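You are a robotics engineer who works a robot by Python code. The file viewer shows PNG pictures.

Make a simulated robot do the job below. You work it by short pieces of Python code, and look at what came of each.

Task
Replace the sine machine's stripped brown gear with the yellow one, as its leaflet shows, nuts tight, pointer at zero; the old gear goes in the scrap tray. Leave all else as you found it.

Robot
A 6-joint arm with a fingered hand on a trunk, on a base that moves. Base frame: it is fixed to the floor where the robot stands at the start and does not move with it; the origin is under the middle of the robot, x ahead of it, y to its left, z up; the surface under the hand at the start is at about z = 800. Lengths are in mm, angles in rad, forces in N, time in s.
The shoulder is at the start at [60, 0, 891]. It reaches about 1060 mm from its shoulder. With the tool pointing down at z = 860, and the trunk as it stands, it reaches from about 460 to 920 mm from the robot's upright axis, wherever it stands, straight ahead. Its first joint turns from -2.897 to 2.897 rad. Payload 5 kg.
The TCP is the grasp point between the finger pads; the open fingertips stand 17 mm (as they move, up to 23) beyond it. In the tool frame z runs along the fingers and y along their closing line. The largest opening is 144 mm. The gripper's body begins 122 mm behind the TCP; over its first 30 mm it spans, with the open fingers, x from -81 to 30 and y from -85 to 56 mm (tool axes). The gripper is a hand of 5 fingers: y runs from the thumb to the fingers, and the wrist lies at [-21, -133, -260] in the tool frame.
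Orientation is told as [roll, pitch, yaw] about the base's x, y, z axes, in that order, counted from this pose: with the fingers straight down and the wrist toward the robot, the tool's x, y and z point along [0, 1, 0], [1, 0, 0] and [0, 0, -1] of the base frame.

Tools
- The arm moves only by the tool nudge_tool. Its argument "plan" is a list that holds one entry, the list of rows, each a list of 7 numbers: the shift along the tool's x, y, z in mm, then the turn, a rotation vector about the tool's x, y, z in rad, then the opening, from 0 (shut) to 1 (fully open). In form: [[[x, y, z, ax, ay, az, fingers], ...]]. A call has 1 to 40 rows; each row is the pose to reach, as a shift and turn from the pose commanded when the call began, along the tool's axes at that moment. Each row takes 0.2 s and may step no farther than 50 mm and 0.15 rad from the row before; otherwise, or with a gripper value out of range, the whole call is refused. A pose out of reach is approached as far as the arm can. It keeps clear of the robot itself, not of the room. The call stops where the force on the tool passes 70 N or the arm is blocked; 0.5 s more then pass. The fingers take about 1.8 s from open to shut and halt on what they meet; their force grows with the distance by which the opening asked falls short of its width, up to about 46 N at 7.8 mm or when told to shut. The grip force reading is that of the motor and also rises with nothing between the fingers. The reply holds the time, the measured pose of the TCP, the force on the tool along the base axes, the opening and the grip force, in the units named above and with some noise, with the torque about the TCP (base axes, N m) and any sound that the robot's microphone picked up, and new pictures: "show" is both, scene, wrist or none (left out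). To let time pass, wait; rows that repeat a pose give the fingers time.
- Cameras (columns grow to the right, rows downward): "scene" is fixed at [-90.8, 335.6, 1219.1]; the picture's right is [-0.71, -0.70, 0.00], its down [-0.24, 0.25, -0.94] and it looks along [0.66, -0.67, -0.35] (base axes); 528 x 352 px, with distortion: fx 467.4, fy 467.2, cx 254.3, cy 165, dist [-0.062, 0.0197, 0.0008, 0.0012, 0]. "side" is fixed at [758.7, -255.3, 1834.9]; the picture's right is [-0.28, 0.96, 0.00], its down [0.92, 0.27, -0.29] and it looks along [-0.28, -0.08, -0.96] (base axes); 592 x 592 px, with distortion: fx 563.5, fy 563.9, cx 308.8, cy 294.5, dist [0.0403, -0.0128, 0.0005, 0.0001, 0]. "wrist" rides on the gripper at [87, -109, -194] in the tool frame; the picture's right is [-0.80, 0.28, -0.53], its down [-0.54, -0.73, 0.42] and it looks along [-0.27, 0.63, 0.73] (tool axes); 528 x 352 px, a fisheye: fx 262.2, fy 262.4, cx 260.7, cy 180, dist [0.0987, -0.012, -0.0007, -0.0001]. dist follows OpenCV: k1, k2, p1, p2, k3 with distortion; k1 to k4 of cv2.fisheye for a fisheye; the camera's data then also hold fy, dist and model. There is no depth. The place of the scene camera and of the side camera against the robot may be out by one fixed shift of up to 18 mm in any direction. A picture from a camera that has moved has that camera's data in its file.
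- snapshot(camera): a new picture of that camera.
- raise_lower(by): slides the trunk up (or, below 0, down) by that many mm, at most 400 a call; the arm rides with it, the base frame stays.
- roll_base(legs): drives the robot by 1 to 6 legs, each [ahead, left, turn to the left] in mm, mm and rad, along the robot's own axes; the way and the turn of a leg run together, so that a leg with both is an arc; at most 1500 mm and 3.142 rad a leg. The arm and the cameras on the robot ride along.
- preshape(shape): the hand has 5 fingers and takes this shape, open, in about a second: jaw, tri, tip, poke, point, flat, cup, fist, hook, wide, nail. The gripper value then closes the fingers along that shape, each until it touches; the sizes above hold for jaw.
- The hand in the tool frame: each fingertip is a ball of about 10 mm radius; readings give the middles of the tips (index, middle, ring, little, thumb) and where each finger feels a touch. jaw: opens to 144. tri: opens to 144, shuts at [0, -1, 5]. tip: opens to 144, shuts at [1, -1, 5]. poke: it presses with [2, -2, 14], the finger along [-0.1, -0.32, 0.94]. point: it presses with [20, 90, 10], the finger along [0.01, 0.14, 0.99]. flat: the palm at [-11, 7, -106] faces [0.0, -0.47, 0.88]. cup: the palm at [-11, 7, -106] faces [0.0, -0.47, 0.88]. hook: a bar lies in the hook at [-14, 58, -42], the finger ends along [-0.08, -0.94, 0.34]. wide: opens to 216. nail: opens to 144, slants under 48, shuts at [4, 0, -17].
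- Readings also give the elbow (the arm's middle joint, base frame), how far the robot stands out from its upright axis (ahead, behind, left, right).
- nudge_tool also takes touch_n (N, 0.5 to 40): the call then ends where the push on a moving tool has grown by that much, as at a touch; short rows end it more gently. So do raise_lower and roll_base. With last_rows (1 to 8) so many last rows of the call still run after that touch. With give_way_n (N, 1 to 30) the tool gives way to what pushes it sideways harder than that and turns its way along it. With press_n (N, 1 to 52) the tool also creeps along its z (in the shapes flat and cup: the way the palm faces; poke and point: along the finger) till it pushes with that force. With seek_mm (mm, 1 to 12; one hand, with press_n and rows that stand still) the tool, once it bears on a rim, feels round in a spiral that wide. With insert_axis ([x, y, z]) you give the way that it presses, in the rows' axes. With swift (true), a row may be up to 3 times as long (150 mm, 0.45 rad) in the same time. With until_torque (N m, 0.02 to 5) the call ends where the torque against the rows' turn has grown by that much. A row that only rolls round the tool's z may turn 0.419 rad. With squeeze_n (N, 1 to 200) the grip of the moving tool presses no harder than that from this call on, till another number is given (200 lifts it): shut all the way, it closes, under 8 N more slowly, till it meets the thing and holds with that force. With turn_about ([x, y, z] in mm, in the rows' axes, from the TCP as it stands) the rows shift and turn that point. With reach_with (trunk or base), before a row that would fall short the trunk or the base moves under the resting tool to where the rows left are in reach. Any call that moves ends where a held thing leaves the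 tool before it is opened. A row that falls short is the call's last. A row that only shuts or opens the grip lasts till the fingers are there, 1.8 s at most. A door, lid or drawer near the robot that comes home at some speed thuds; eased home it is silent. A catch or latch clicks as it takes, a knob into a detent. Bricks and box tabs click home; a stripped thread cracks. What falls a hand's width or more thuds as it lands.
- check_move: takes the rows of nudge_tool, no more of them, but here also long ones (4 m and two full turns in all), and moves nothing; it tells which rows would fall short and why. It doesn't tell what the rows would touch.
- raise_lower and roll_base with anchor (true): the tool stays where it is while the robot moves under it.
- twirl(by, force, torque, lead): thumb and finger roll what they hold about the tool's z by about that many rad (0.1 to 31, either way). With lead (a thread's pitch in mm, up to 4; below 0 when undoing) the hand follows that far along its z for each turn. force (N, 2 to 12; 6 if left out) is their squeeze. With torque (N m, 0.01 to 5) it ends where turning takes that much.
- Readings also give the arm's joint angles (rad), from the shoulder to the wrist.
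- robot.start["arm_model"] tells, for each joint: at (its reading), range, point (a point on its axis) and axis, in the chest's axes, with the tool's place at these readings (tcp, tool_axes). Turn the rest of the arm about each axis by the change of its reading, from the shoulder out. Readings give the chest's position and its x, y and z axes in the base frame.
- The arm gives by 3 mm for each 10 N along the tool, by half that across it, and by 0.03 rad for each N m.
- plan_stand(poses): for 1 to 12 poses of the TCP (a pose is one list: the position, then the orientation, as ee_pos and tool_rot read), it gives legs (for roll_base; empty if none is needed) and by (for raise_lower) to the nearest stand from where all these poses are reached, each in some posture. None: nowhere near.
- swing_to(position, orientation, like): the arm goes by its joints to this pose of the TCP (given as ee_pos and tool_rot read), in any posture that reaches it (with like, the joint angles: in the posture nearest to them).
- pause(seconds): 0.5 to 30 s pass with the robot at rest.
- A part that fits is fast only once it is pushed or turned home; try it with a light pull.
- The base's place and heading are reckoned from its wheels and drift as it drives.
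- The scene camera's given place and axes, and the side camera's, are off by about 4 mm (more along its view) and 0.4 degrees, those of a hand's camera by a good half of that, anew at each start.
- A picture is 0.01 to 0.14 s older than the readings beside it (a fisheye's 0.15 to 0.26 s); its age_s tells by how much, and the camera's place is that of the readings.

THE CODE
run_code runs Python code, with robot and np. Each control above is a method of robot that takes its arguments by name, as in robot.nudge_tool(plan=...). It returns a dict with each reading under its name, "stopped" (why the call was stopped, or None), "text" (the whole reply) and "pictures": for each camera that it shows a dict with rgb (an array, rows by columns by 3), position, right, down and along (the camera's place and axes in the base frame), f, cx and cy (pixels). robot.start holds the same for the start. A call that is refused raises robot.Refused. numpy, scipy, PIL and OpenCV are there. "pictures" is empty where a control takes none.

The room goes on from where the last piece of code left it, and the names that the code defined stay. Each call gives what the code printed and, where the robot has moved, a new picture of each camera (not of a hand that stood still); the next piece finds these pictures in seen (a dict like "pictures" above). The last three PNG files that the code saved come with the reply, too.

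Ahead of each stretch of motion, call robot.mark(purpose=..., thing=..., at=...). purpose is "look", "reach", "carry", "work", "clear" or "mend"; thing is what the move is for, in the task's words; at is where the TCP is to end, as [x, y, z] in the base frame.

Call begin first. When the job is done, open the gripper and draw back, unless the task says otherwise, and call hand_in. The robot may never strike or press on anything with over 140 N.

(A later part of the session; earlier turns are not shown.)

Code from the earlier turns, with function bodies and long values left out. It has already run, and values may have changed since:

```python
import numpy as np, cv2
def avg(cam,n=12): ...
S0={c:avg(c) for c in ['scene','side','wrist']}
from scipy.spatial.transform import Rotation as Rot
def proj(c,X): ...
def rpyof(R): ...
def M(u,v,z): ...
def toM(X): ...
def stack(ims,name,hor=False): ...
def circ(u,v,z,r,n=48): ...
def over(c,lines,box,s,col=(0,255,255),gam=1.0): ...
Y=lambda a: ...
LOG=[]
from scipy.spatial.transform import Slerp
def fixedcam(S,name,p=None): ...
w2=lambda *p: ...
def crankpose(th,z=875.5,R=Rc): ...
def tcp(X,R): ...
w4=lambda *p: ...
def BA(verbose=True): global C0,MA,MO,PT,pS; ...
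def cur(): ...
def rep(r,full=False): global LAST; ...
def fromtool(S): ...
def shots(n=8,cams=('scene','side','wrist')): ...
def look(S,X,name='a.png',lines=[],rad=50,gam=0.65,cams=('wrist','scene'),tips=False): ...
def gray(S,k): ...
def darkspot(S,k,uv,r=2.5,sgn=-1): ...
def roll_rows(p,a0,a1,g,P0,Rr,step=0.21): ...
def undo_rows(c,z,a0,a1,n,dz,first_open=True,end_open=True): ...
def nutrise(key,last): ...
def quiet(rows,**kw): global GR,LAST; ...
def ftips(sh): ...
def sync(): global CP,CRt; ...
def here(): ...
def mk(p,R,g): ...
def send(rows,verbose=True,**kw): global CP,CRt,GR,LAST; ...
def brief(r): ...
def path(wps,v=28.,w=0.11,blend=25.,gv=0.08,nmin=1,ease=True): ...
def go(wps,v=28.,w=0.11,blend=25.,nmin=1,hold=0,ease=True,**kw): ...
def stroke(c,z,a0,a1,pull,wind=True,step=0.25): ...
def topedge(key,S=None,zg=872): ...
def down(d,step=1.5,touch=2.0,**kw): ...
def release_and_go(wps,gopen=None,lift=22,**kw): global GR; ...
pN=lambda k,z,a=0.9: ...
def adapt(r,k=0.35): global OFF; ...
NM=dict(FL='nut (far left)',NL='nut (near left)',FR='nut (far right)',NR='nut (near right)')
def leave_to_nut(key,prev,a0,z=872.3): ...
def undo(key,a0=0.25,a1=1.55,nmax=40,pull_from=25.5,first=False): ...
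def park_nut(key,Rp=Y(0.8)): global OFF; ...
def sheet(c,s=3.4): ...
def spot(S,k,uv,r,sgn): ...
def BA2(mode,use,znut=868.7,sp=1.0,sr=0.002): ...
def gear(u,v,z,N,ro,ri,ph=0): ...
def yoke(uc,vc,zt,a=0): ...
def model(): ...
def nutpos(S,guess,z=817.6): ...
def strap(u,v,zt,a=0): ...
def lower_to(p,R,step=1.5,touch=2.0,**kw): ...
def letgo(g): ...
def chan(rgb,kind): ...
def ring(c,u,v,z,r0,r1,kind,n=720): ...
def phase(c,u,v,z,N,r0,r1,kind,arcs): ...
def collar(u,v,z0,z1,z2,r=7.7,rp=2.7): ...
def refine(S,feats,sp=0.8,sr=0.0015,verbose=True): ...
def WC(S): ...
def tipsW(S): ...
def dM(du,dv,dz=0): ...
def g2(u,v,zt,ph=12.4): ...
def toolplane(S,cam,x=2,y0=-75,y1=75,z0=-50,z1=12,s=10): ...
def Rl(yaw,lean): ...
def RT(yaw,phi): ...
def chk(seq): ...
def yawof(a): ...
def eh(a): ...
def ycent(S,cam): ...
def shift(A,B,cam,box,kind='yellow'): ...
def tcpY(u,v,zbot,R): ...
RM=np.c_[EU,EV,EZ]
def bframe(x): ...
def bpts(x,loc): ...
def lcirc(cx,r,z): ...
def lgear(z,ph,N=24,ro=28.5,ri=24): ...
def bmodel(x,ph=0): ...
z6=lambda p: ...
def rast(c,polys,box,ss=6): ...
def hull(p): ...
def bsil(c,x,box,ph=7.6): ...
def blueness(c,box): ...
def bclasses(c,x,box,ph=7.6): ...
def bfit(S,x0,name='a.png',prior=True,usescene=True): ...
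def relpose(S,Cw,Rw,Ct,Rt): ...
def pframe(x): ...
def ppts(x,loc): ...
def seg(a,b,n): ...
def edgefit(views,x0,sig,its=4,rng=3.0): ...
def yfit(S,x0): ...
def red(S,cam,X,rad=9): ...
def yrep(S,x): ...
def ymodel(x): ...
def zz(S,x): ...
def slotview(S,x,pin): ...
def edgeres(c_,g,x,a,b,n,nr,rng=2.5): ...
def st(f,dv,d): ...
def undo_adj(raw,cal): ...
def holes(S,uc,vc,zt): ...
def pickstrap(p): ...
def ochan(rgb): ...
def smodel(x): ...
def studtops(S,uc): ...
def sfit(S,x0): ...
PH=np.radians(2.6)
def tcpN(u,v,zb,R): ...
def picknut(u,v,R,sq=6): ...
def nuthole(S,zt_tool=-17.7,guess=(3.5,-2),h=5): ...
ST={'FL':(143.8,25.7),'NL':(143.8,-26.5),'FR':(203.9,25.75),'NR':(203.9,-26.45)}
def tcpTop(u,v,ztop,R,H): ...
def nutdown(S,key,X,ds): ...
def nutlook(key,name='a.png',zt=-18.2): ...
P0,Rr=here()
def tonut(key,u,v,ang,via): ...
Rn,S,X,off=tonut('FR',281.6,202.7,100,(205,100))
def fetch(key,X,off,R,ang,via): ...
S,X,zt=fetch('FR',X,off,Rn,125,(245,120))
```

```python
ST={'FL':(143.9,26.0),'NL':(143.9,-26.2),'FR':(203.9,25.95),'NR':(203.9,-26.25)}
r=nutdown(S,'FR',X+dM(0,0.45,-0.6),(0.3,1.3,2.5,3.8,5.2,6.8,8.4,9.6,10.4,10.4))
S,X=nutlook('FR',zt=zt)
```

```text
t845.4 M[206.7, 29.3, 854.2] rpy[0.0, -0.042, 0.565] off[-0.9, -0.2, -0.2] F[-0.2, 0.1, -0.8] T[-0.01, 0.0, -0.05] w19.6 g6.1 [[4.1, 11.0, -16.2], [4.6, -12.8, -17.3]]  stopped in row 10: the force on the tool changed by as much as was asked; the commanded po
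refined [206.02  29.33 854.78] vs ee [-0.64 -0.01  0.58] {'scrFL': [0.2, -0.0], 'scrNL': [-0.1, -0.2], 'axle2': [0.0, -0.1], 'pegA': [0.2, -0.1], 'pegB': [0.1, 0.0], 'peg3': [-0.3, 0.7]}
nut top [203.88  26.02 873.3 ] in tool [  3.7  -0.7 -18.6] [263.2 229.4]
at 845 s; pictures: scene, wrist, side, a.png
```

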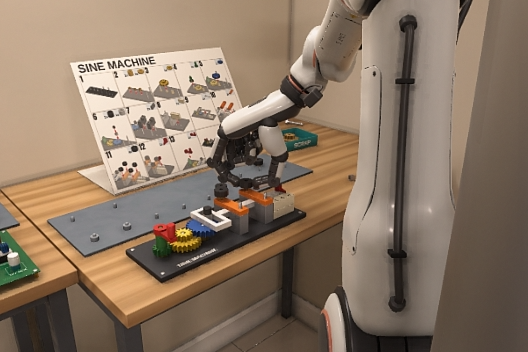

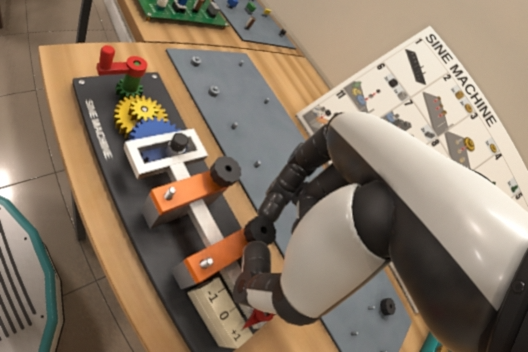

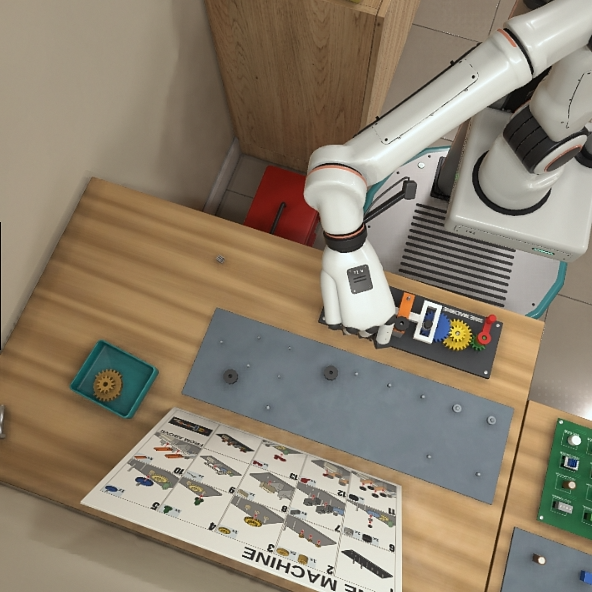

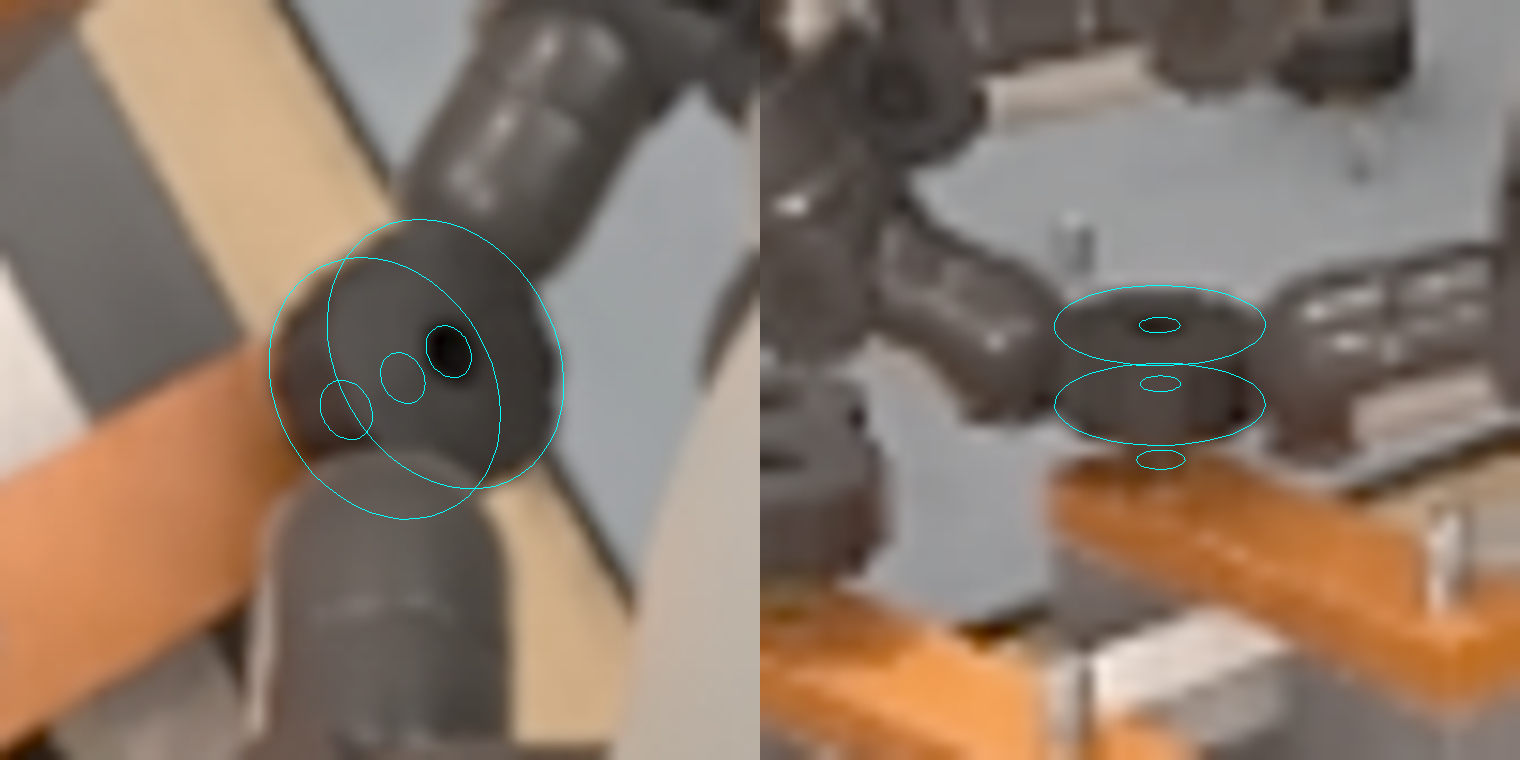

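```python
Rn,S,X,off=tonut('NL',235.1,139.0,112,(218,80)); print(RM.T@off)
if np.linalg.norm(toM(X)[:2]-[235.1,139.0])<3: S,X,zt=fetch('NL',X,off,Rn,125,(195,65))
```

```text
t849.5 M[238.3, 140.0, 818.5] rpy[0.0, -0.047, 0.339] off[-1.5, 0.0, 0.7] F[0.2, -0.9, -0.4] T[0.02, 0.0, -0.01] w34.5 g0.1  {'mean force': [0.25, -0.59, -0.58]} 
refined [238.22 140.4  818.13] vs ee [-0.12  0.43 -0.37] {'peg3': [0.3, 1.0], 'peg4': [-0.3, 0.3], 'peg5': [-0.1, -0.2], 'pegA': [0.0, -0.4], 'pegB': [0.1, -0.4]}
nut at [234.54 139.77 818.4 ]
[ 0.4  -0.96  0.19]
t851.6 M[237.2, 143.9, 799.4] rpy[0.0, -0.047, 0.339] off[0.9, 0.3, -0.7] F[-0.1, 0.4, 0.9] T[-0.01, 0.08, 0.01] w34.8 g0.1 [[2.4, -30.1, -7.2]]  stopped in row 6: the force on the tool changed by as much as was asked; the commanded pos
t853.3 M[237.2, 144.0, 799.4] rpy[0.0, -0.047, 0.339] off[1.0, 0.3, -0.7] F[0.2, 0.3, 0.9] T[-0.02, -0.03, 0.0] w19.4 g5.9 [[4.9, 12.0, -16.2], [6.7, -14.0, -18.5]] {'mean force': [0.04, 0.11, 0.38]} 
[4.0, 18.2, -15.1] [4.0, -23.9, -17.6]
in hand [  4.9  -0.1 -19.3] [262.7 227.8]
t857.6 M[146.9, -21.6, 862.7] rpy[0.001, -0.045, 0.562] off[0.6, 0.5, -0.3] F[-0.7, -0.8, -0.2] T[0.02, -0.01, 0.0] w19.5 g6.1 [[5.3, 12.5, -16.4], [5.7, -14.5, -16.3]] {'mean force': [0.23, 0.07, -0.45]} 
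refined [146.52 -22.7  863.96] vs ee [-0.35 -1.11  1.26] {'scrNL': [-0.3, -0.3], 'axle2': [0.0, -0.2], 'pegA': [0.4, -0.1], 'pegB': [0.1, 0.2], 'peg3': [-0.1, 0.6]}
nut top [143.08 -26.75 883.23] in tool [  5.2  -0.5 -19.3] [262.3 228.1]
at 858 s; pictures: scene, wrist, side, a.png
```

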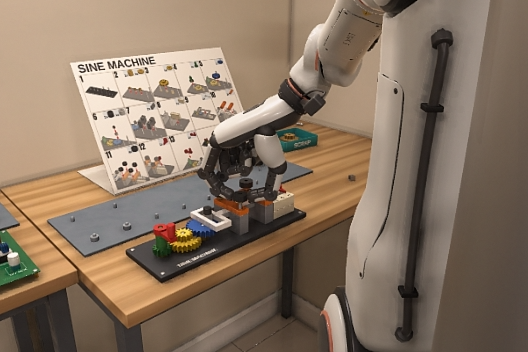

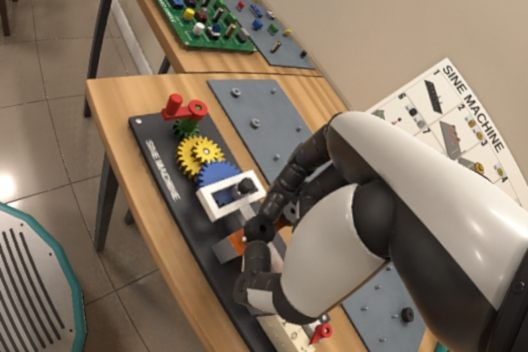

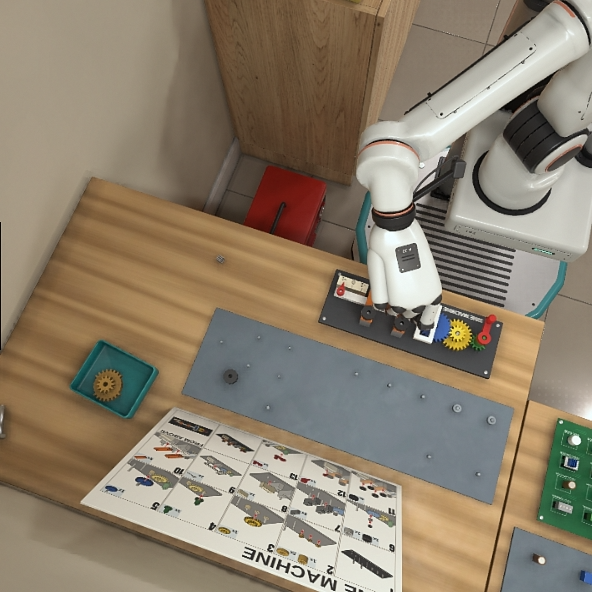

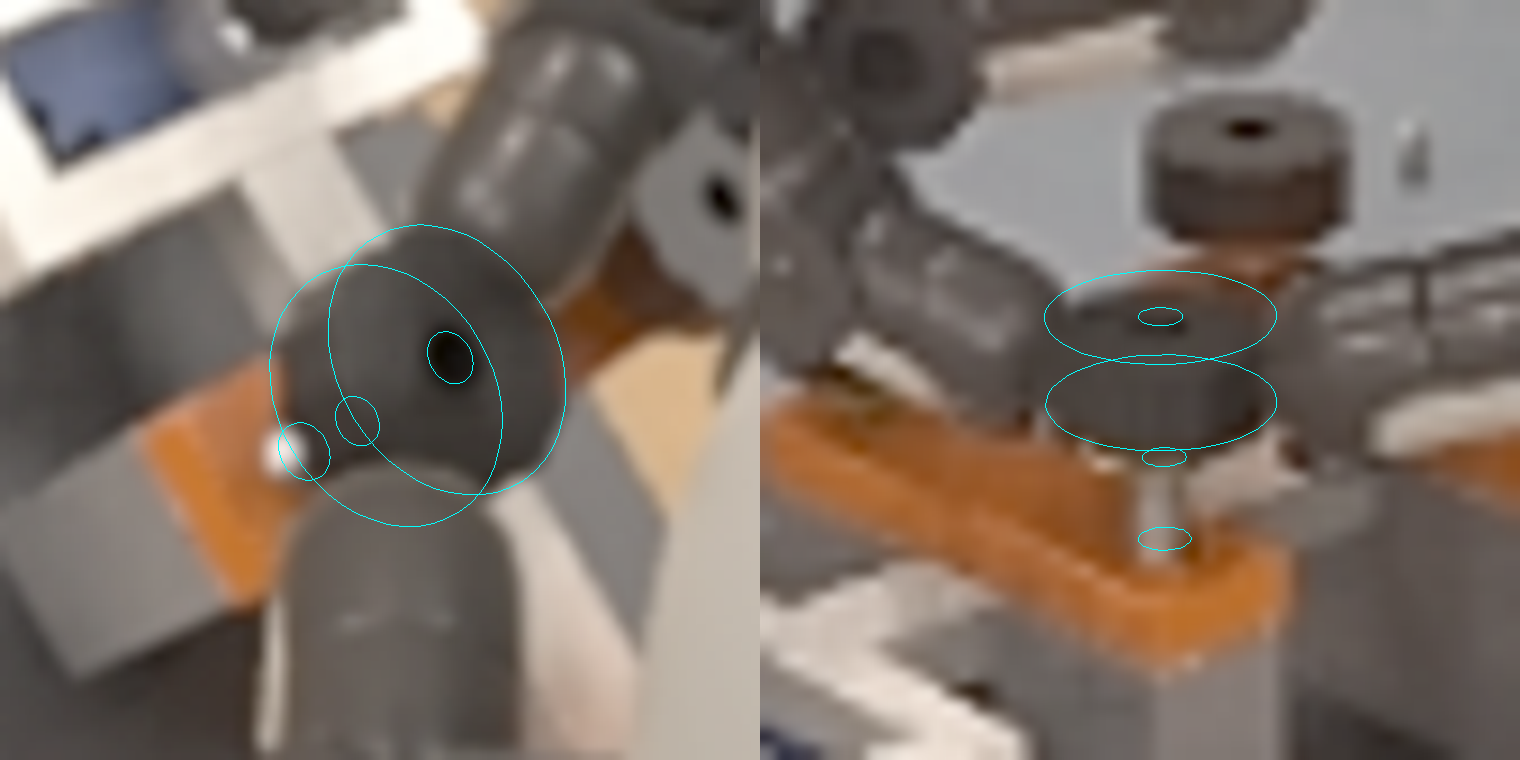

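```python
zt=-18.1
r=nutdown(S,'NL',M(143.4,-26.0,882.0),(0.3,1.3,2.5,3.8,5.2,6.8,8.2,9.3,9.8,9.8))
S,X=nutlook('NL',zt=zt)
```

```text
t859.9 M[148.2, -21.8, 854.3] rpy[0.002, -0.045, 0.56] off[0.7, -0.3, -0.3] F[1.2, 2.1, -1.0] T[-0.01, 0.01, -0.04] w20.1 g6.4 [[4.3, 12.3, -15.9], [5.3, -12.6, -18.5]]  stopped in row 9: the force on the tool changed by as much as was asked; the commanded pos
refined [148.01 -22.5  854.37] vs ee [-0.18 -0.67  0.07] {'scrNL': [-0.0, -0.1], 'axle2': [-0.1, -0.2], 'pegA': [-0.2, -0.1], 'pegB': [0.3, 0.2], 'peg3': [-0.1, 0.8]}
nut top [143.72 -25.11 872.37] in tool [  5.    1.1 -18. ] [262.1 227. ]
at 860 s; pictures: scene, wrist, side, a.png
```

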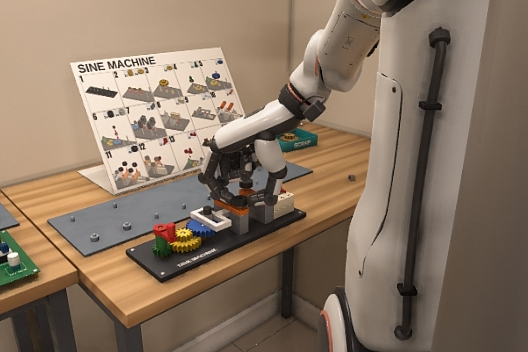

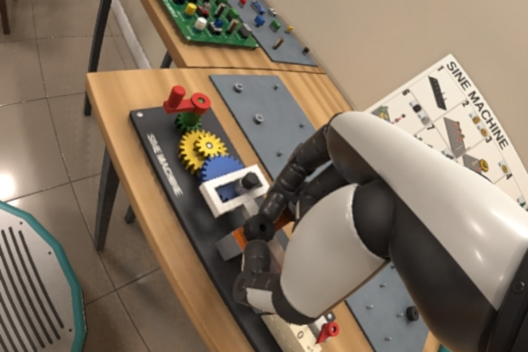

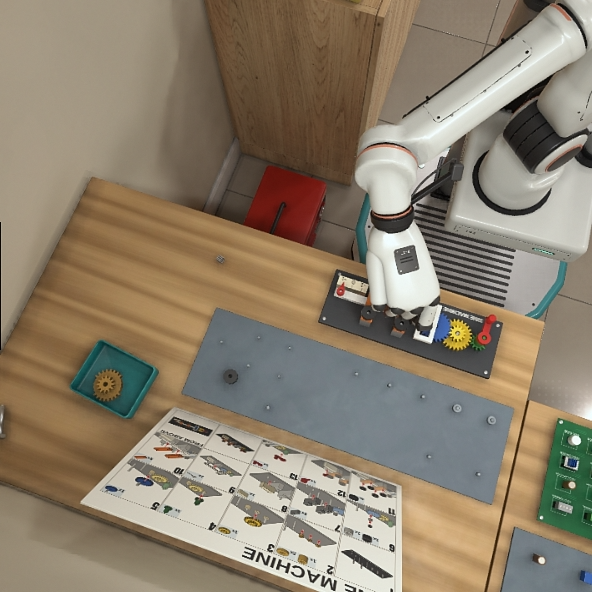

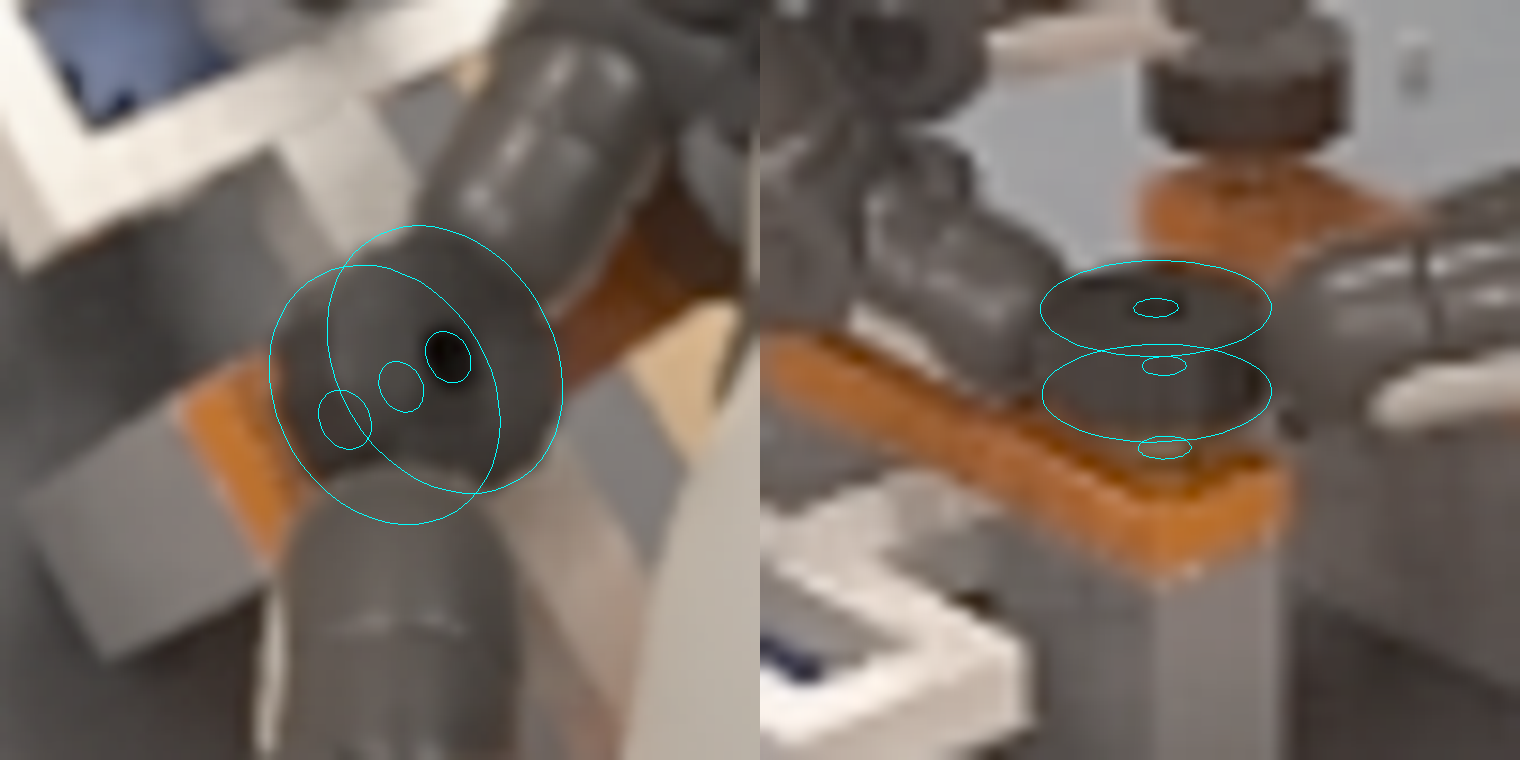

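```python
Rn,S,X,off=tonut('NR',402.6,203.3,93,(280,90)); print(RM.T@off)
if np.linalg.norm(toM(X)[:2]-[402.6,203.3])<3.5:
    ST['NR']=(203.8,-25.9)
    S,X,zt=fetch('NR',X,off,Rn,125,(320,100))
```

```text
t865.9 M[407.1, 205.2, 817.1] rpy[0.0, -0.043, 0.01] off[0.4, -0.7, -0.7] F[-0.9, -0.4, 0.0] T[-0.02, -0.02, -0.01] w34.9 g0.1  {'mean force': [0.1, -0.13, -0.58]} 
no features
nut at [402.35 204.19 818.4 ]
[ 1.02  0.39 -0.75]
t868.0 M[406.1, 205.1, 801.2] rpy[0.002, -0.042, 0.009] off[-0.1, -0.6, 0.7] F[0.1, -0.2, 1.5] T[-0.03, 0.02, 0.01] w35.0 g0.0 [[2.1, -29.4, -6.1]]  stopped in row 6: the force on the tool changed by as much as was asked; the commanded pos
t869.7 M[406.1, 205.1, 801.1] rpy[-0.001, -0.044, 0.011] off[-0.1, -0.6, 0.6] F[0.5, 0.1, 1.5] T[0.04, -0.03, -0.03] w19.9 g3.0 [[5.5, 11.3, -15.4], [5.5, -13.9, -16.7]] {'mean force': [0.01, 0.05, 0.63]} 
[3.8, 20.4, -15.7] [2.3, -24.4, -18.6]
no features
in hand [  3.7   0.4 -17.7] [263.  228.6]
t875.1 M[206.9, -22.5, 864.7] rpy[0.001, -0.041, 0.563] off[0.5, -0.3, 0.1] F[-0.4, 0.3, 0.1] T[0.04, 0.04, 0.02] w20.0 g6.1 [[6.5, 10.8, -17.1], [6.1, -13.8, -17.2]] {'mean force': [0.16, -0.26, -0.01]} 
refined [205.94 -24.22 865.8 ] vs ee [-0.94 -1.71  1.1 ] {'scrFL': [0.4, 0.1], 'scrNL': [-0.4, -0.2], 'axle2': [-0.0, -0.4], 'pegA': [0.3, -0.1], 'pegB': [0.1, -0.0], 'peg3': [-0.7, 0.9]}
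nut top [202.9  -27.05 883.55] in tool [  4.2   0.2 -17.7] [262.5 228.5]
at 875 s; pictures: scene, wrist, side, a.png
```

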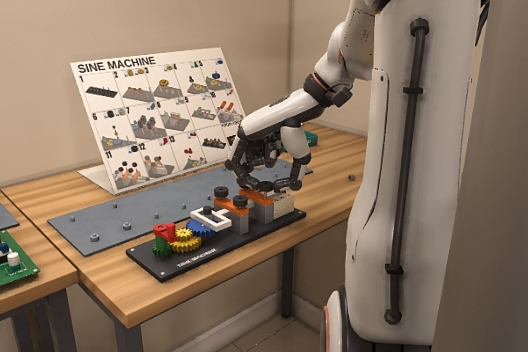

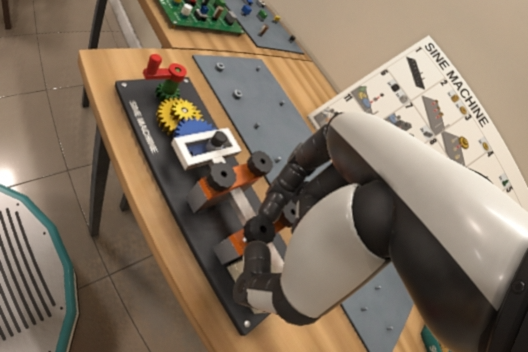

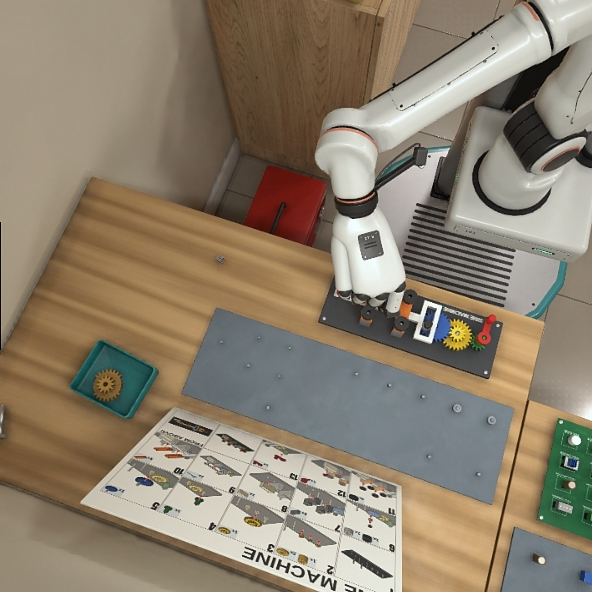

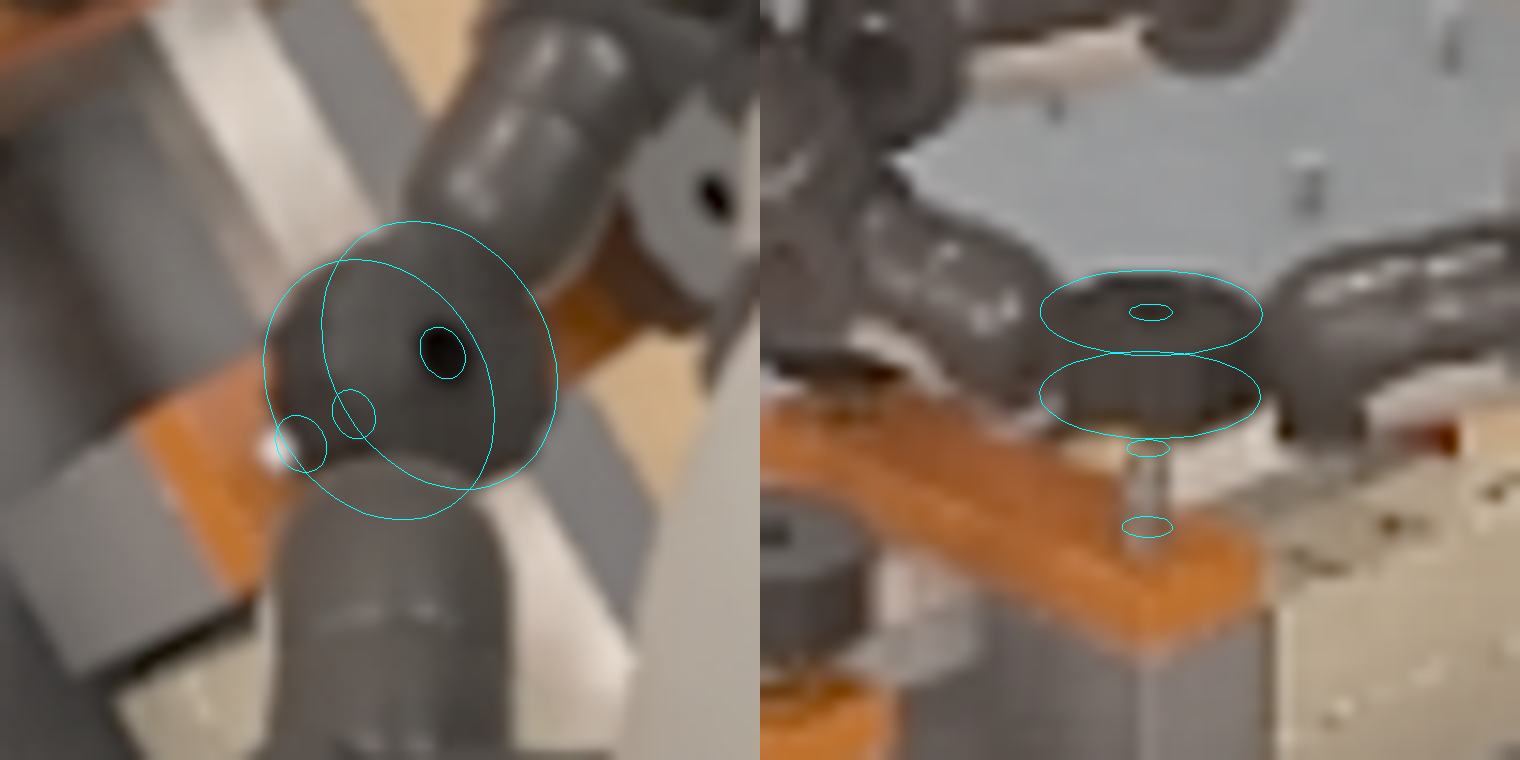

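```python
r=nutdown(S,'NR',X+dM(0.1,0,0),(0.3,1.5,2.9,4.3,5.8,7.5,9,10.2,10.9,10.9))
S,X=nutlook('NR',zt=-17.9)
```

```text
t877.7 M[206.8, -20.9, 853.6] rpy[0.001, -0.041, 0.563] off[1.0, 0.1, -0.6] F[1.6, -2.0, -1.2] T[0.04, 0.02, -0.01] w20.0 g6.0 [[5.7, 12.0, -15.9], [5.9, -14.1, -17.7]]  stopped in row 10: the force on the tool changed by as much as was asked; the commanded po
refined [206.66 -22.03 854.11] vs ee [-0.15 -1.12  0.51] {'scrFL': [0.2, 0.0], 'scrNL': [-0.3, -0.1], 'axle2': [-0.1, -0.3], 'pegA': [-0.0, 0.0], 'pegB': [0.1, 0.0], 'peg3': [-0.0, 0.7]}
nut top [203.85 -24.67 871.92] in tool [  3.8   0.2 -17.8] [262.8 228.7]
at 878 s; pictures: scene, wrist, side, a.png
```

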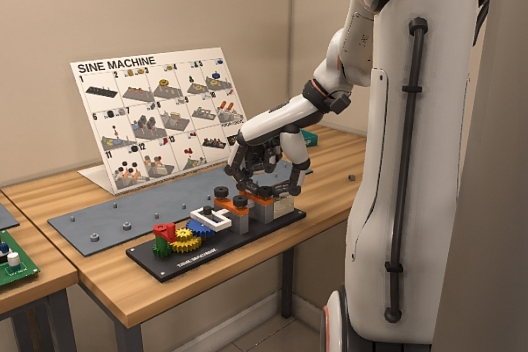

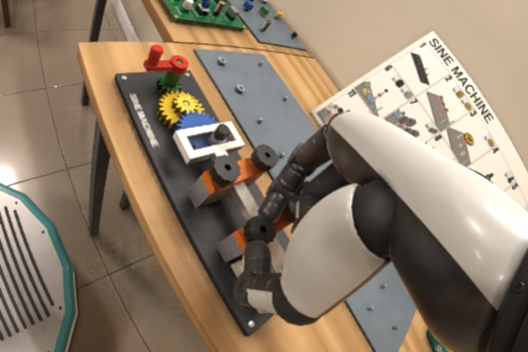

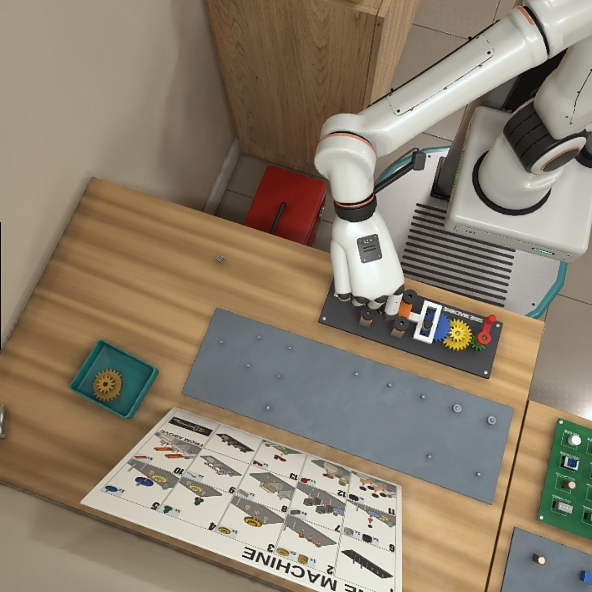

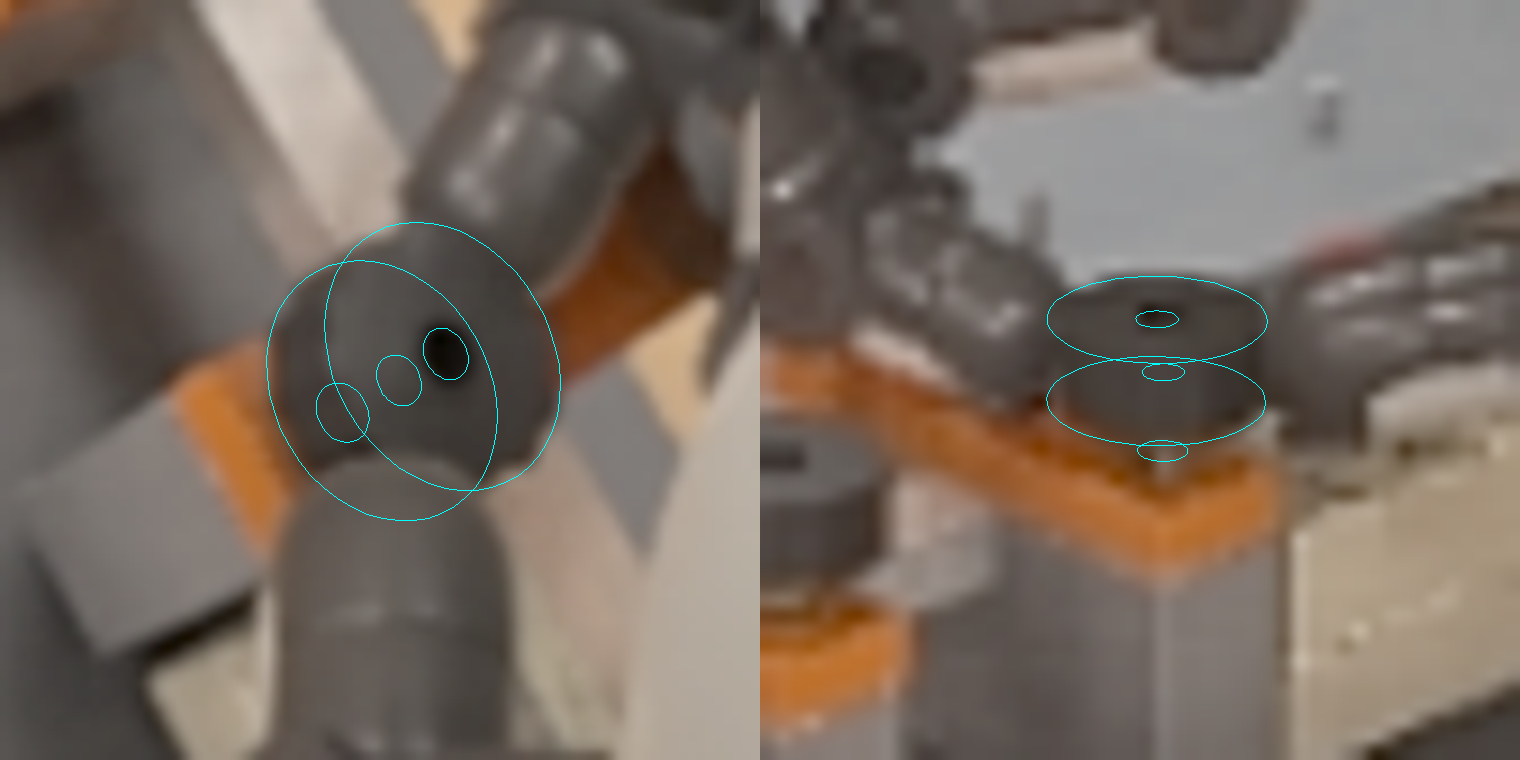

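```python
n=0
for i,L_ in enumerate(LOG):
    if L_['clock']<560 and 868<L_['ee_pos'][2]<880:
        m=toM(np.array(L_['ee_pos']))
        prev=LOG[i-1]; pm=toM(np.array(prev['ee_pos']))
        if np.linalg.norm(m-pm)>4: n=0; print('--')
        n+=1
        if n<=5: print(round(L_['clock'],1),m.round(1),'yaw',L_['tool_rot'][2],'w',L_['width'],'g',L_['gripper_force'],'F',L_['contact_force'],'T',L_['wrist_torque'],(L_['stopped'] or '')[:70])
print([ (round(L_['clock']),[l for l in L_['text'].split('\n') if 'sound' in l or 'heard' in l or 'click' in l or 'crack' in l]) for L_ in LOG if any(w in L_['text'] for w in ('sound','heard','click','crack','thud'))])
```

```text
--
5.3 [ 39.1  10.1 879. ] yaw 0.898 w 33.9 g 0.1 F [0.1, 0.0, 0.2] T [0.0, -0.01, 0.01] 
--
9.4 [ 17.6 -41.8 878.8] yaw 0.892 w 36.1 g 0.1 F [6.7, -2.8, -0.8] T [0.0, -0.04, -0.26] stopped in row 18: the force on the tool changed by as much as was ask
--
14.0 [143.6  26.9 871.9] yaw 0.794 w 37.3 g 0.1 F [-0.3, 0.1, -0.3] T [-0.01, -0.01, 0.02] 
15.5 [143.4  26.5 872.3] yaw 0.794 w 21.3 g 6.1 F [-1.1, 0.4, 0.4] T [-0.02, -0.04, -0.02] 
87.0 [140.6  29.  871. ] yaw 1.341 w 27.9 g 0.1 F [1.0, -0.3, -0.2] T [-0.01, 0.03, 0.01] 
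90.7 [143.1  26.4 872.7] yaw 1.553 w 24.8 g 8.0 F [-0.3, 2.1, 0.2] T [-0.01, -0.01, -0.02] 
95.5 [142.3  26.8 874.3] yaw 1.547 w 21.5 g 8.1 F [-1.3, 2.3, -3.2] T [0.05, 0.01, -0.03] 
--
112.3 [140.9  27.9 877.7] yaw 1.552 w 19.2 g 7.5 F [-3.5, 2.1, -2.1] T [0.03, -0.01, -0.04] 
118.2 [142.2  26.5 876.4] yaw 1.551 w 21.1 g 7.9 F [-1.7, 0.4, -1.6] T [0.04, 0.01, -0.05] 
123.3 [141.1  26.6 877.3] yaw 1.547 w 17.6 g 7.7 F [-2.5, 1.4, -2.1] T [-0.03, 0.01, -0.06] 
128.7 [140.7  26.5 877.2] yaw 1.546 w 20.2 g 8.2 F [-2.3, 0.9, -1.5] T [0.03, 0.0, -0.03] 
133.9 [142.5  25.2 876.1] yaw 1.551 w 20.0 g 7.7 F [-3.7, 0.5, -3.7] T [-0.02, 0.01, -0.03] 
--
190.3 [141.6 -25.2 874.1] yaw 0.62 w 33.3 g 0.1 F [0.7, -0.3, 0.7] T [-0.02, -0.02, 0.0] 
191.8 [142.1 -24.9 874.2] yaw 0.62 w 17.8 g 14.0 F [0.4, -0.8, -0.2] T [-0.02, -0.03, -0.02] 
192.7 [142.  -24.9 874. ] yaw 0.694 w 17.8 g 13.7 F [0.0, 0.4, 0.3] T [0.01, -0.02, -0.03] 
193.4 [142.1 -23.7 874.5] yaw 0.781 w 17.6 g 14.3 F [0.4, 1.0, 0.6] T [0.02, 0.01, 0.01] 
193.9 [141.9 -23.7 874.6] yaw 0.856 w 17.3 g 13.9 F [-0.7, 0.7, 0.8] T [0.01, -0.03, -0.05] 
--
333.6 [204.   26.8 872.9] yaw 0.248 w 32.4 g 0.1 F [-1.0, 0.4, 2.5] T [0.0, 0.13, 0.04] 
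335.8 [202.1  26.3 874.1] yaw 1.552 w 19.8 g 12.9 F [-2.6, 1.1, 0.6] T [0.02, 0.02, -0.01] 
341.1 [201.6  26.2 874.6] yaw 1.549 w 15.9 g 8.7 F [-2.7, 2.3, 0.3] T [-0.03, 0.02, -0.02] 
346.4 [202.1  26.4 874.1] yaw 1.546 w 18.6 g 8.9 F [-1.7, 1.1, -0.2] T [0.02, 0.03, 0.0] 
351.7 [202.9  27.3 874.3] yaw 1.546 w 19.3 g 9.0 F [-2.4, 1.1, 1.7] T [-0.01, 0.05, -0.02] 
--
449.4 [201.8 -25.5 874. ] yaw 0.252 w 33.3 g 0.0 F [-0.7, -0.2, -0.3] T [0.04, 0.0, 0.0] 
452.2 [200.6 -26.  875. ] yaw 1.513 w 17.9 g 12.9 F [-5.2, 0.7, 0.5] T [0.03, 0.01, -0.04] 
457.9 [202.1 -24.2 874.3] yaw 1.512 w 20.0 g 8.7 F [-3.8, 5.8, 0.0] T [0.05, 0.02, -0.05] 
463.9 [202.4 -24.  874.1] yaw 1.511 w 20.5 g 9.0 F [-3.0, 3.9, 1.1] T [0.06, 0.01, -0.02] 
--
470.0 [199.  -28.2 873.9] yaw 1.502 w 14.5 g 9.3 F [-13.8, 8.0, 0.8] T [0.13, 0.06, -0.03] 
--
476.6 [201.9 -23.3 874.6] yaw 1.507 w 19.5 g 9.5 F [-3.9, 3.6, 0.8] T [0.04, 0.01, -0.09] 
--
482.8 [199.1 -27.3 872.7] yaw 1.505 w 10.6 g 9.0 F [-14.9, 10.9, 1.6] T [0.13, 0.11, -0.08] 
--
489.3 [201.9 -24.1 874.9] yaw 1.511 w 18.7 g 8.8 F [-1.5, 4.0, -1.0] T [0.09, 0.02, -0.02] 
495.1 [202.1 -24.6 874.4] yaw 1.508 w 19.4 g 8.7 F [-0.5, 2.4, 0.2] T [0.06, 0.04, -0.01] 
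500.3 [201.4 -24.  874.6] yaw 1.516 w 22.0 g 9.0 F [-2.4, 4.2, 0.7] T [0.03, 0.0, -0.05] 
506.1 [201.1 -23.6 874.2] yaw 1.511 w 19.5 g 8.8 F [-0.6, 3.6, 0.4] T [0.09, 0.0, -0.02] 
512.1 [201.2 -24.2 874.3] yaw 1.51 w 18.0 g 9.1 F [0.3, 4.4, 1.6] T [0.08, 0.0, -0.01] 
[]
at 878 s; pictures: none, as the robot has not moved
```

```python
ST={'FL':(143.9,26.1),'NL':(143.7,-25.8),'FR':(203.9,26.0),'NR':(203.85,-25.7)}
PINC=np.array([0.4,-1.0,0.]); GO=0.215
def pT(k,z,a): return M(*ST[k],z)-Y(a)@PINC+COR[k]
COR={k:dM(-0.4,0.3,0) for k in ST}
A0={'NR':1.40,'FR':1.5,'FL':1.5,'NL':1.5}; A1=0.22
robot.mark(purpose='clear',thing=NM['NR'],at=M(204,-25,897).round(1).tolist())
P0,Rr=here(); send([mk(P0,Rr,0.235)],verbose=False)
robot.mark(purpose='reach',thing=NM['NR'],at=pT('NR',875,1.4).round(1).tolist())
r=go([(P0+[0,0,24],Rr,0.235,12),(pT('NR',902,1.0),Y(1.0),0.5,14)],v=14,w=0.12)
r=robot.preshape(shape='tip'); LAST=r; GR=1.0
r=send([mk(pT('NR',z,a),Y(a),g) for z,a,g in ((902,1.06,0.82),(901,1.14,0.66),(900,1.22,0.5),(898,1.3,0.36),(895,1.36,0.26),(890,1.4,GO),(884,1.4,GO),(879,1.4,GO),(876,1.4,GO),(875,1.4,GO),(875,1.4,GO))])
S=shots(6); refine(S,['scrFL','scrNL','axle2','pegA','pegB','peg3']); print(RM.T@(S['Pr']-here()[0]))
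look(S,M(*ST['NR'],868),'a.png',[circ(*ST['NR'],872.9,13),circ(*ST['NR'],872.9,2.5)],rad=45,tips=True)
```

```text
t881.5 M[202.1, -24.0, 903.1] rpy[0.001, -0.001, 0.998] off[0.5, 1.1, 1.2] F[1.5, 0.1, -0.3] T[-0.01, -0.02, -0.03] w71.3 g0.2   
t885.4 M[201.6, -25.0, 875.1] rpy[0.004, 0.004, 1.402] off[-0.2, 1.4, 0.2] F[-0.5, 1.4, 0.6] T[0.01, 0.02, -0.01] w31.5 g0.1   
refined [202.58 -24.77 874.76] vs ee [ 0.99  0.28 -0.34] {'scrFL': [-0.0, 0.1], 'scrNL': [-0.0, -0.0]}
[ 0.07  0.11 -0.24]
at 885 s; pictures: scene, wrist, side, a.png
```

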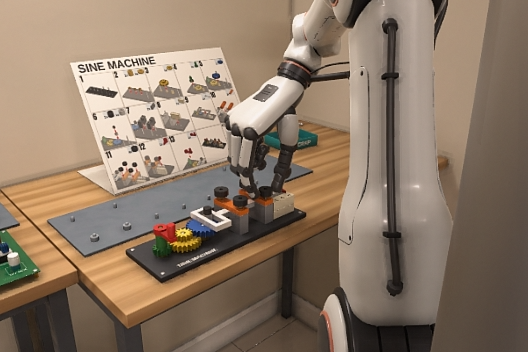

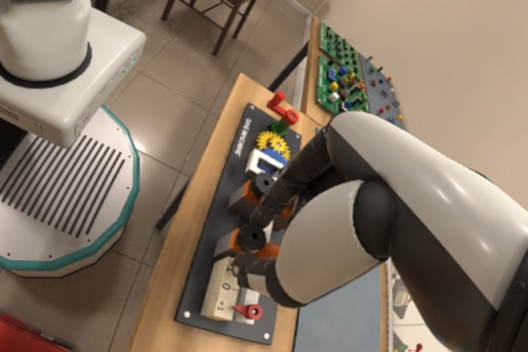

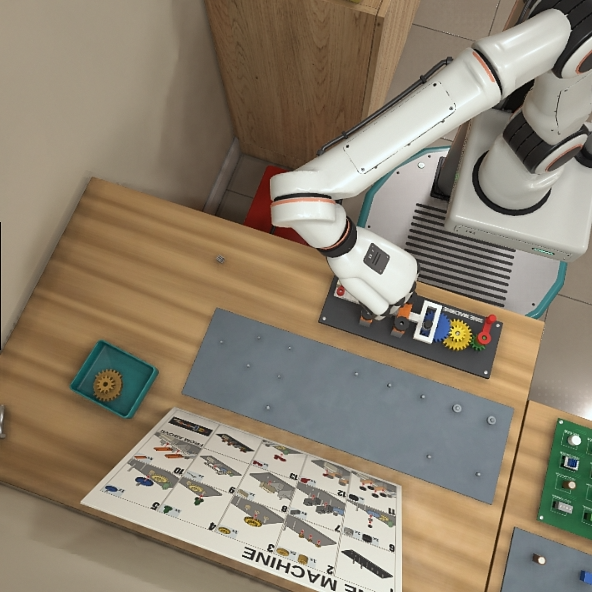

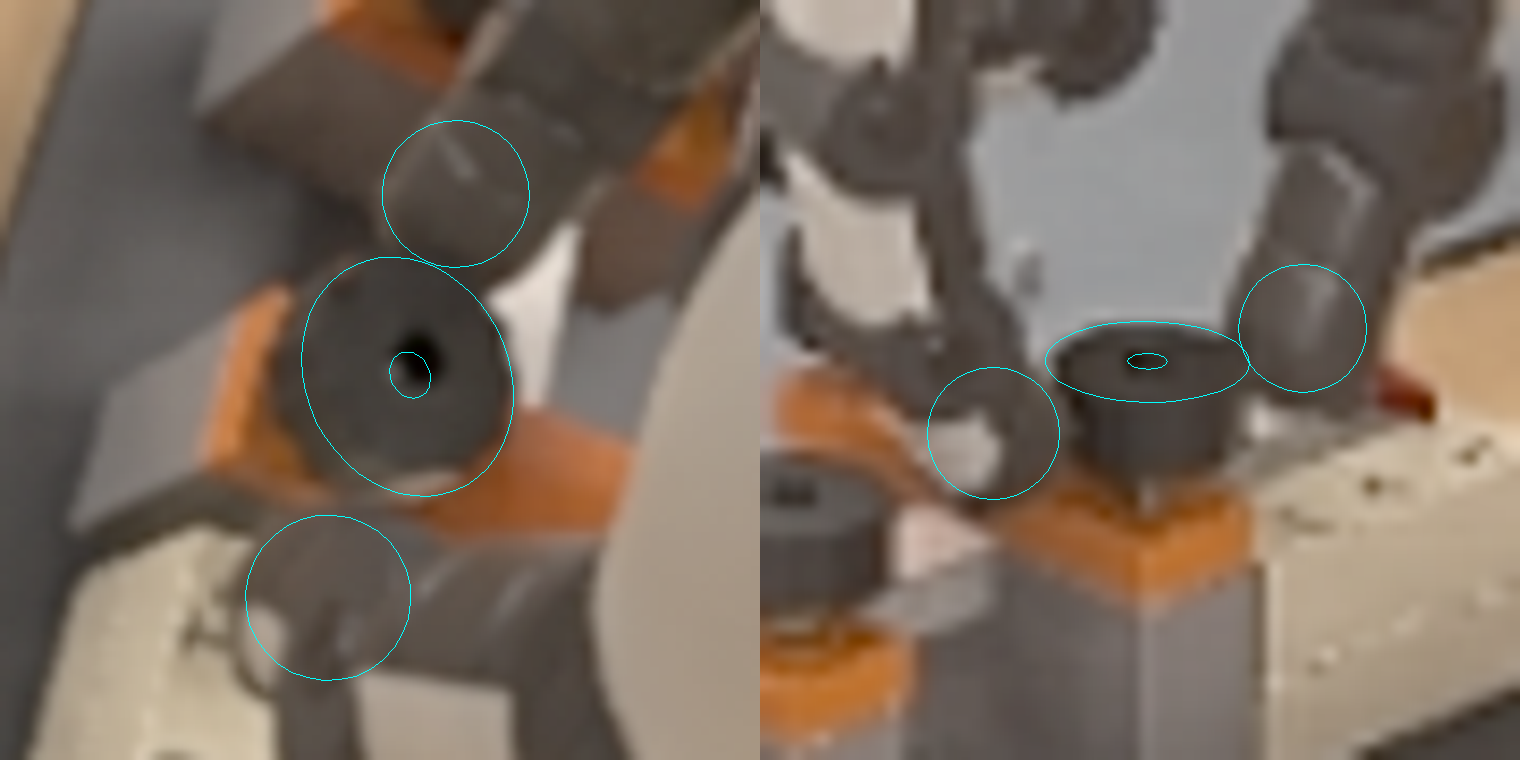

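```python
TA={k:0. for k in ST}; TL={k:[] for k in ST}
def wind_rows(k,z,a0):
    P0,Rr=here(); a=rpyof(Rr)[2]; rows=[]
    if GR<0.1: rows+=[mk(P0,Rr,GO)]
    if abs(a-a0)>0.05:
        m=int(np.ceil(abs(a0-a-0.2)/0.36)); 
        rows+=[mk(pT(k,z,x),Y(x),GO) for x in [a+0.1]+list(np.linspace(a+0.1,a0-0.1,m+1)[1:])+[a0]] if a0-a>0.25 else [mk(pT(k,z,a0),Y(a0),GO)]
    return rows+[mk(pT(k,z,a0),Y(a0),0)]
def turn_rows(k,z,a0,a1,step=0.14):
    n=int(np.ceil(abs(a1-a0)/step)); w=np.ones(n+1); w[0]=w[-1]=0.5
    return [mk(pT(k,z-0.2*t,a0+(a1-a0)*t),Y(a0+(a1-a0)*t),0) for t in np.cumsum(w)/w.sum()]
def turn_rows2(k,z,a0,a1,step=0.25):
    # pure rolls about one point (these rows may turn farther)
    p=pT(k,z,(a0+a1)/2); n=int(np.ceil(abs(a1-a0)/step)); w=np.ones(n+1); w[0]=w[-1]=0.5
    return [mk(p,Y(a0+(a1-a0)*t),0) for t in np.cumsum(w)/w.sum()]
def wind_rows2(k,z,a0,a1):
    P0,Rr=here(); a=rpyof(Rr)[2]; p=pT(k,z,(a0+a1)/2); rows=[]
    if GR<0.1: rows+=[mk(P0,Rr,GO)]
    if a0-a>0.25:
        m=int(np.ceil((a0-a-0.2)/0.36)); rows+=[mk(p,Y(x),GO) for x in [a+0.1]+list(np.linspace(a+0.1,a0-0.1,m+1)[1:])+[a0]]
    else: rows+=[mk(p,Y(a0),GO)]
    return rows+[mk(p,Y(a0),0)]
def zfor(k): return max(874.0,875.2-TA[k]/6.283*0.6)
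def run(k,n,sq=9):
    for i in range(n):
        z=zfor(k); r=send(wind_rows2(k,z,A0[k],A1)+turn_rows2(k,z,A0[k],A1),verbose=False,squeeze_n=sq); TA[k]+=A0[k]-A1
        F=RM.T@np.array(r['contact_force']); TL[k].append((TA[k],F,r['wrist_torque'],r['width']))
        print('%.1f t%.0f F%s T%s w%.1f g%.1f %s'%(TA[k],r['clock'],F.round(1),r['wrist_torque'],r['width'],r['gripper_force'],r['stopped'] or ''),[t for t in (r.get('touch') or []) if t])
        if r['stopped']: return False
    return True
def nutz(k,S=None,name='a.png',ref=None):
    c_=fixedcam({'scene':avg('scene',8)},'scene'); uv=proj(c_,M(*ST[k],866))[0]; bx=(int(uv[0])-20,int(uv[1])-20,int(uv[0])+20,int(uv[1])+20)
    Ls=[circ(*ST[k],868.7,2.5),circ(*ST[k],868.7,13),circ(*ST[k],872.9,2.5)]
    stack([over(c_,Ls,bx,19,gam=0.55),over(fixedcam(S0,'scene'),Ls,bx,19,gam=0.55)],name,True); return c_
robot.mark(purpose='work',thing=NM['NR'],at=pT('NR',874,0.8).round(1).tolist())
run('NR',6); nutz('NR')
```

```text
1.2 t888 F[ 3.  -1.4 -0.9] T[-0.07, -0.03, 0.0] w19.1 g9.6  [[1.0, 11.3, 5.9], [-0.7, -13.6, 4.7]]
2.4 t893 F[ 3.6 -2.6 -1. ] T[0.01, 0.03, 0.02] w20.8 g8.9  [[0.8, 10.4, 5.0], [-0.8, -14.6, 3.9]]
3.5 t898 F[ 3.1 -3.2  0.1] T[-0.02, -0.02, 0.05] w20.2 g9.2  [[0.3, 11.5, 4.2], [-1.6, -14.0, 3.4]]
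4.7 t904 F[ 2.5 -2.   0.3] T[0.02, -0.05, 0.04] w20.3 g9.0  [[0.6, 12.3, 5.0], [-0.5, -12.9, 3.3]]
5.9 t909 F[ 3.9 -2.9 -0.1] T[-0.05, 0.0, 0.03] w21.1 g8.9  [[2.3, 11.2, 5.2], [1.0, -14.0, 3.9]]
7.1 t915 F[ 4.4 -3.5 -0.1] T[-0.03, 0.02, 0.02] w22.1 g9.1  [[2.7, 11.9, 5.0], [1.6, -14.1, 3.7]]
at 915 s; pictures: scene, wrist, side, a.png
```

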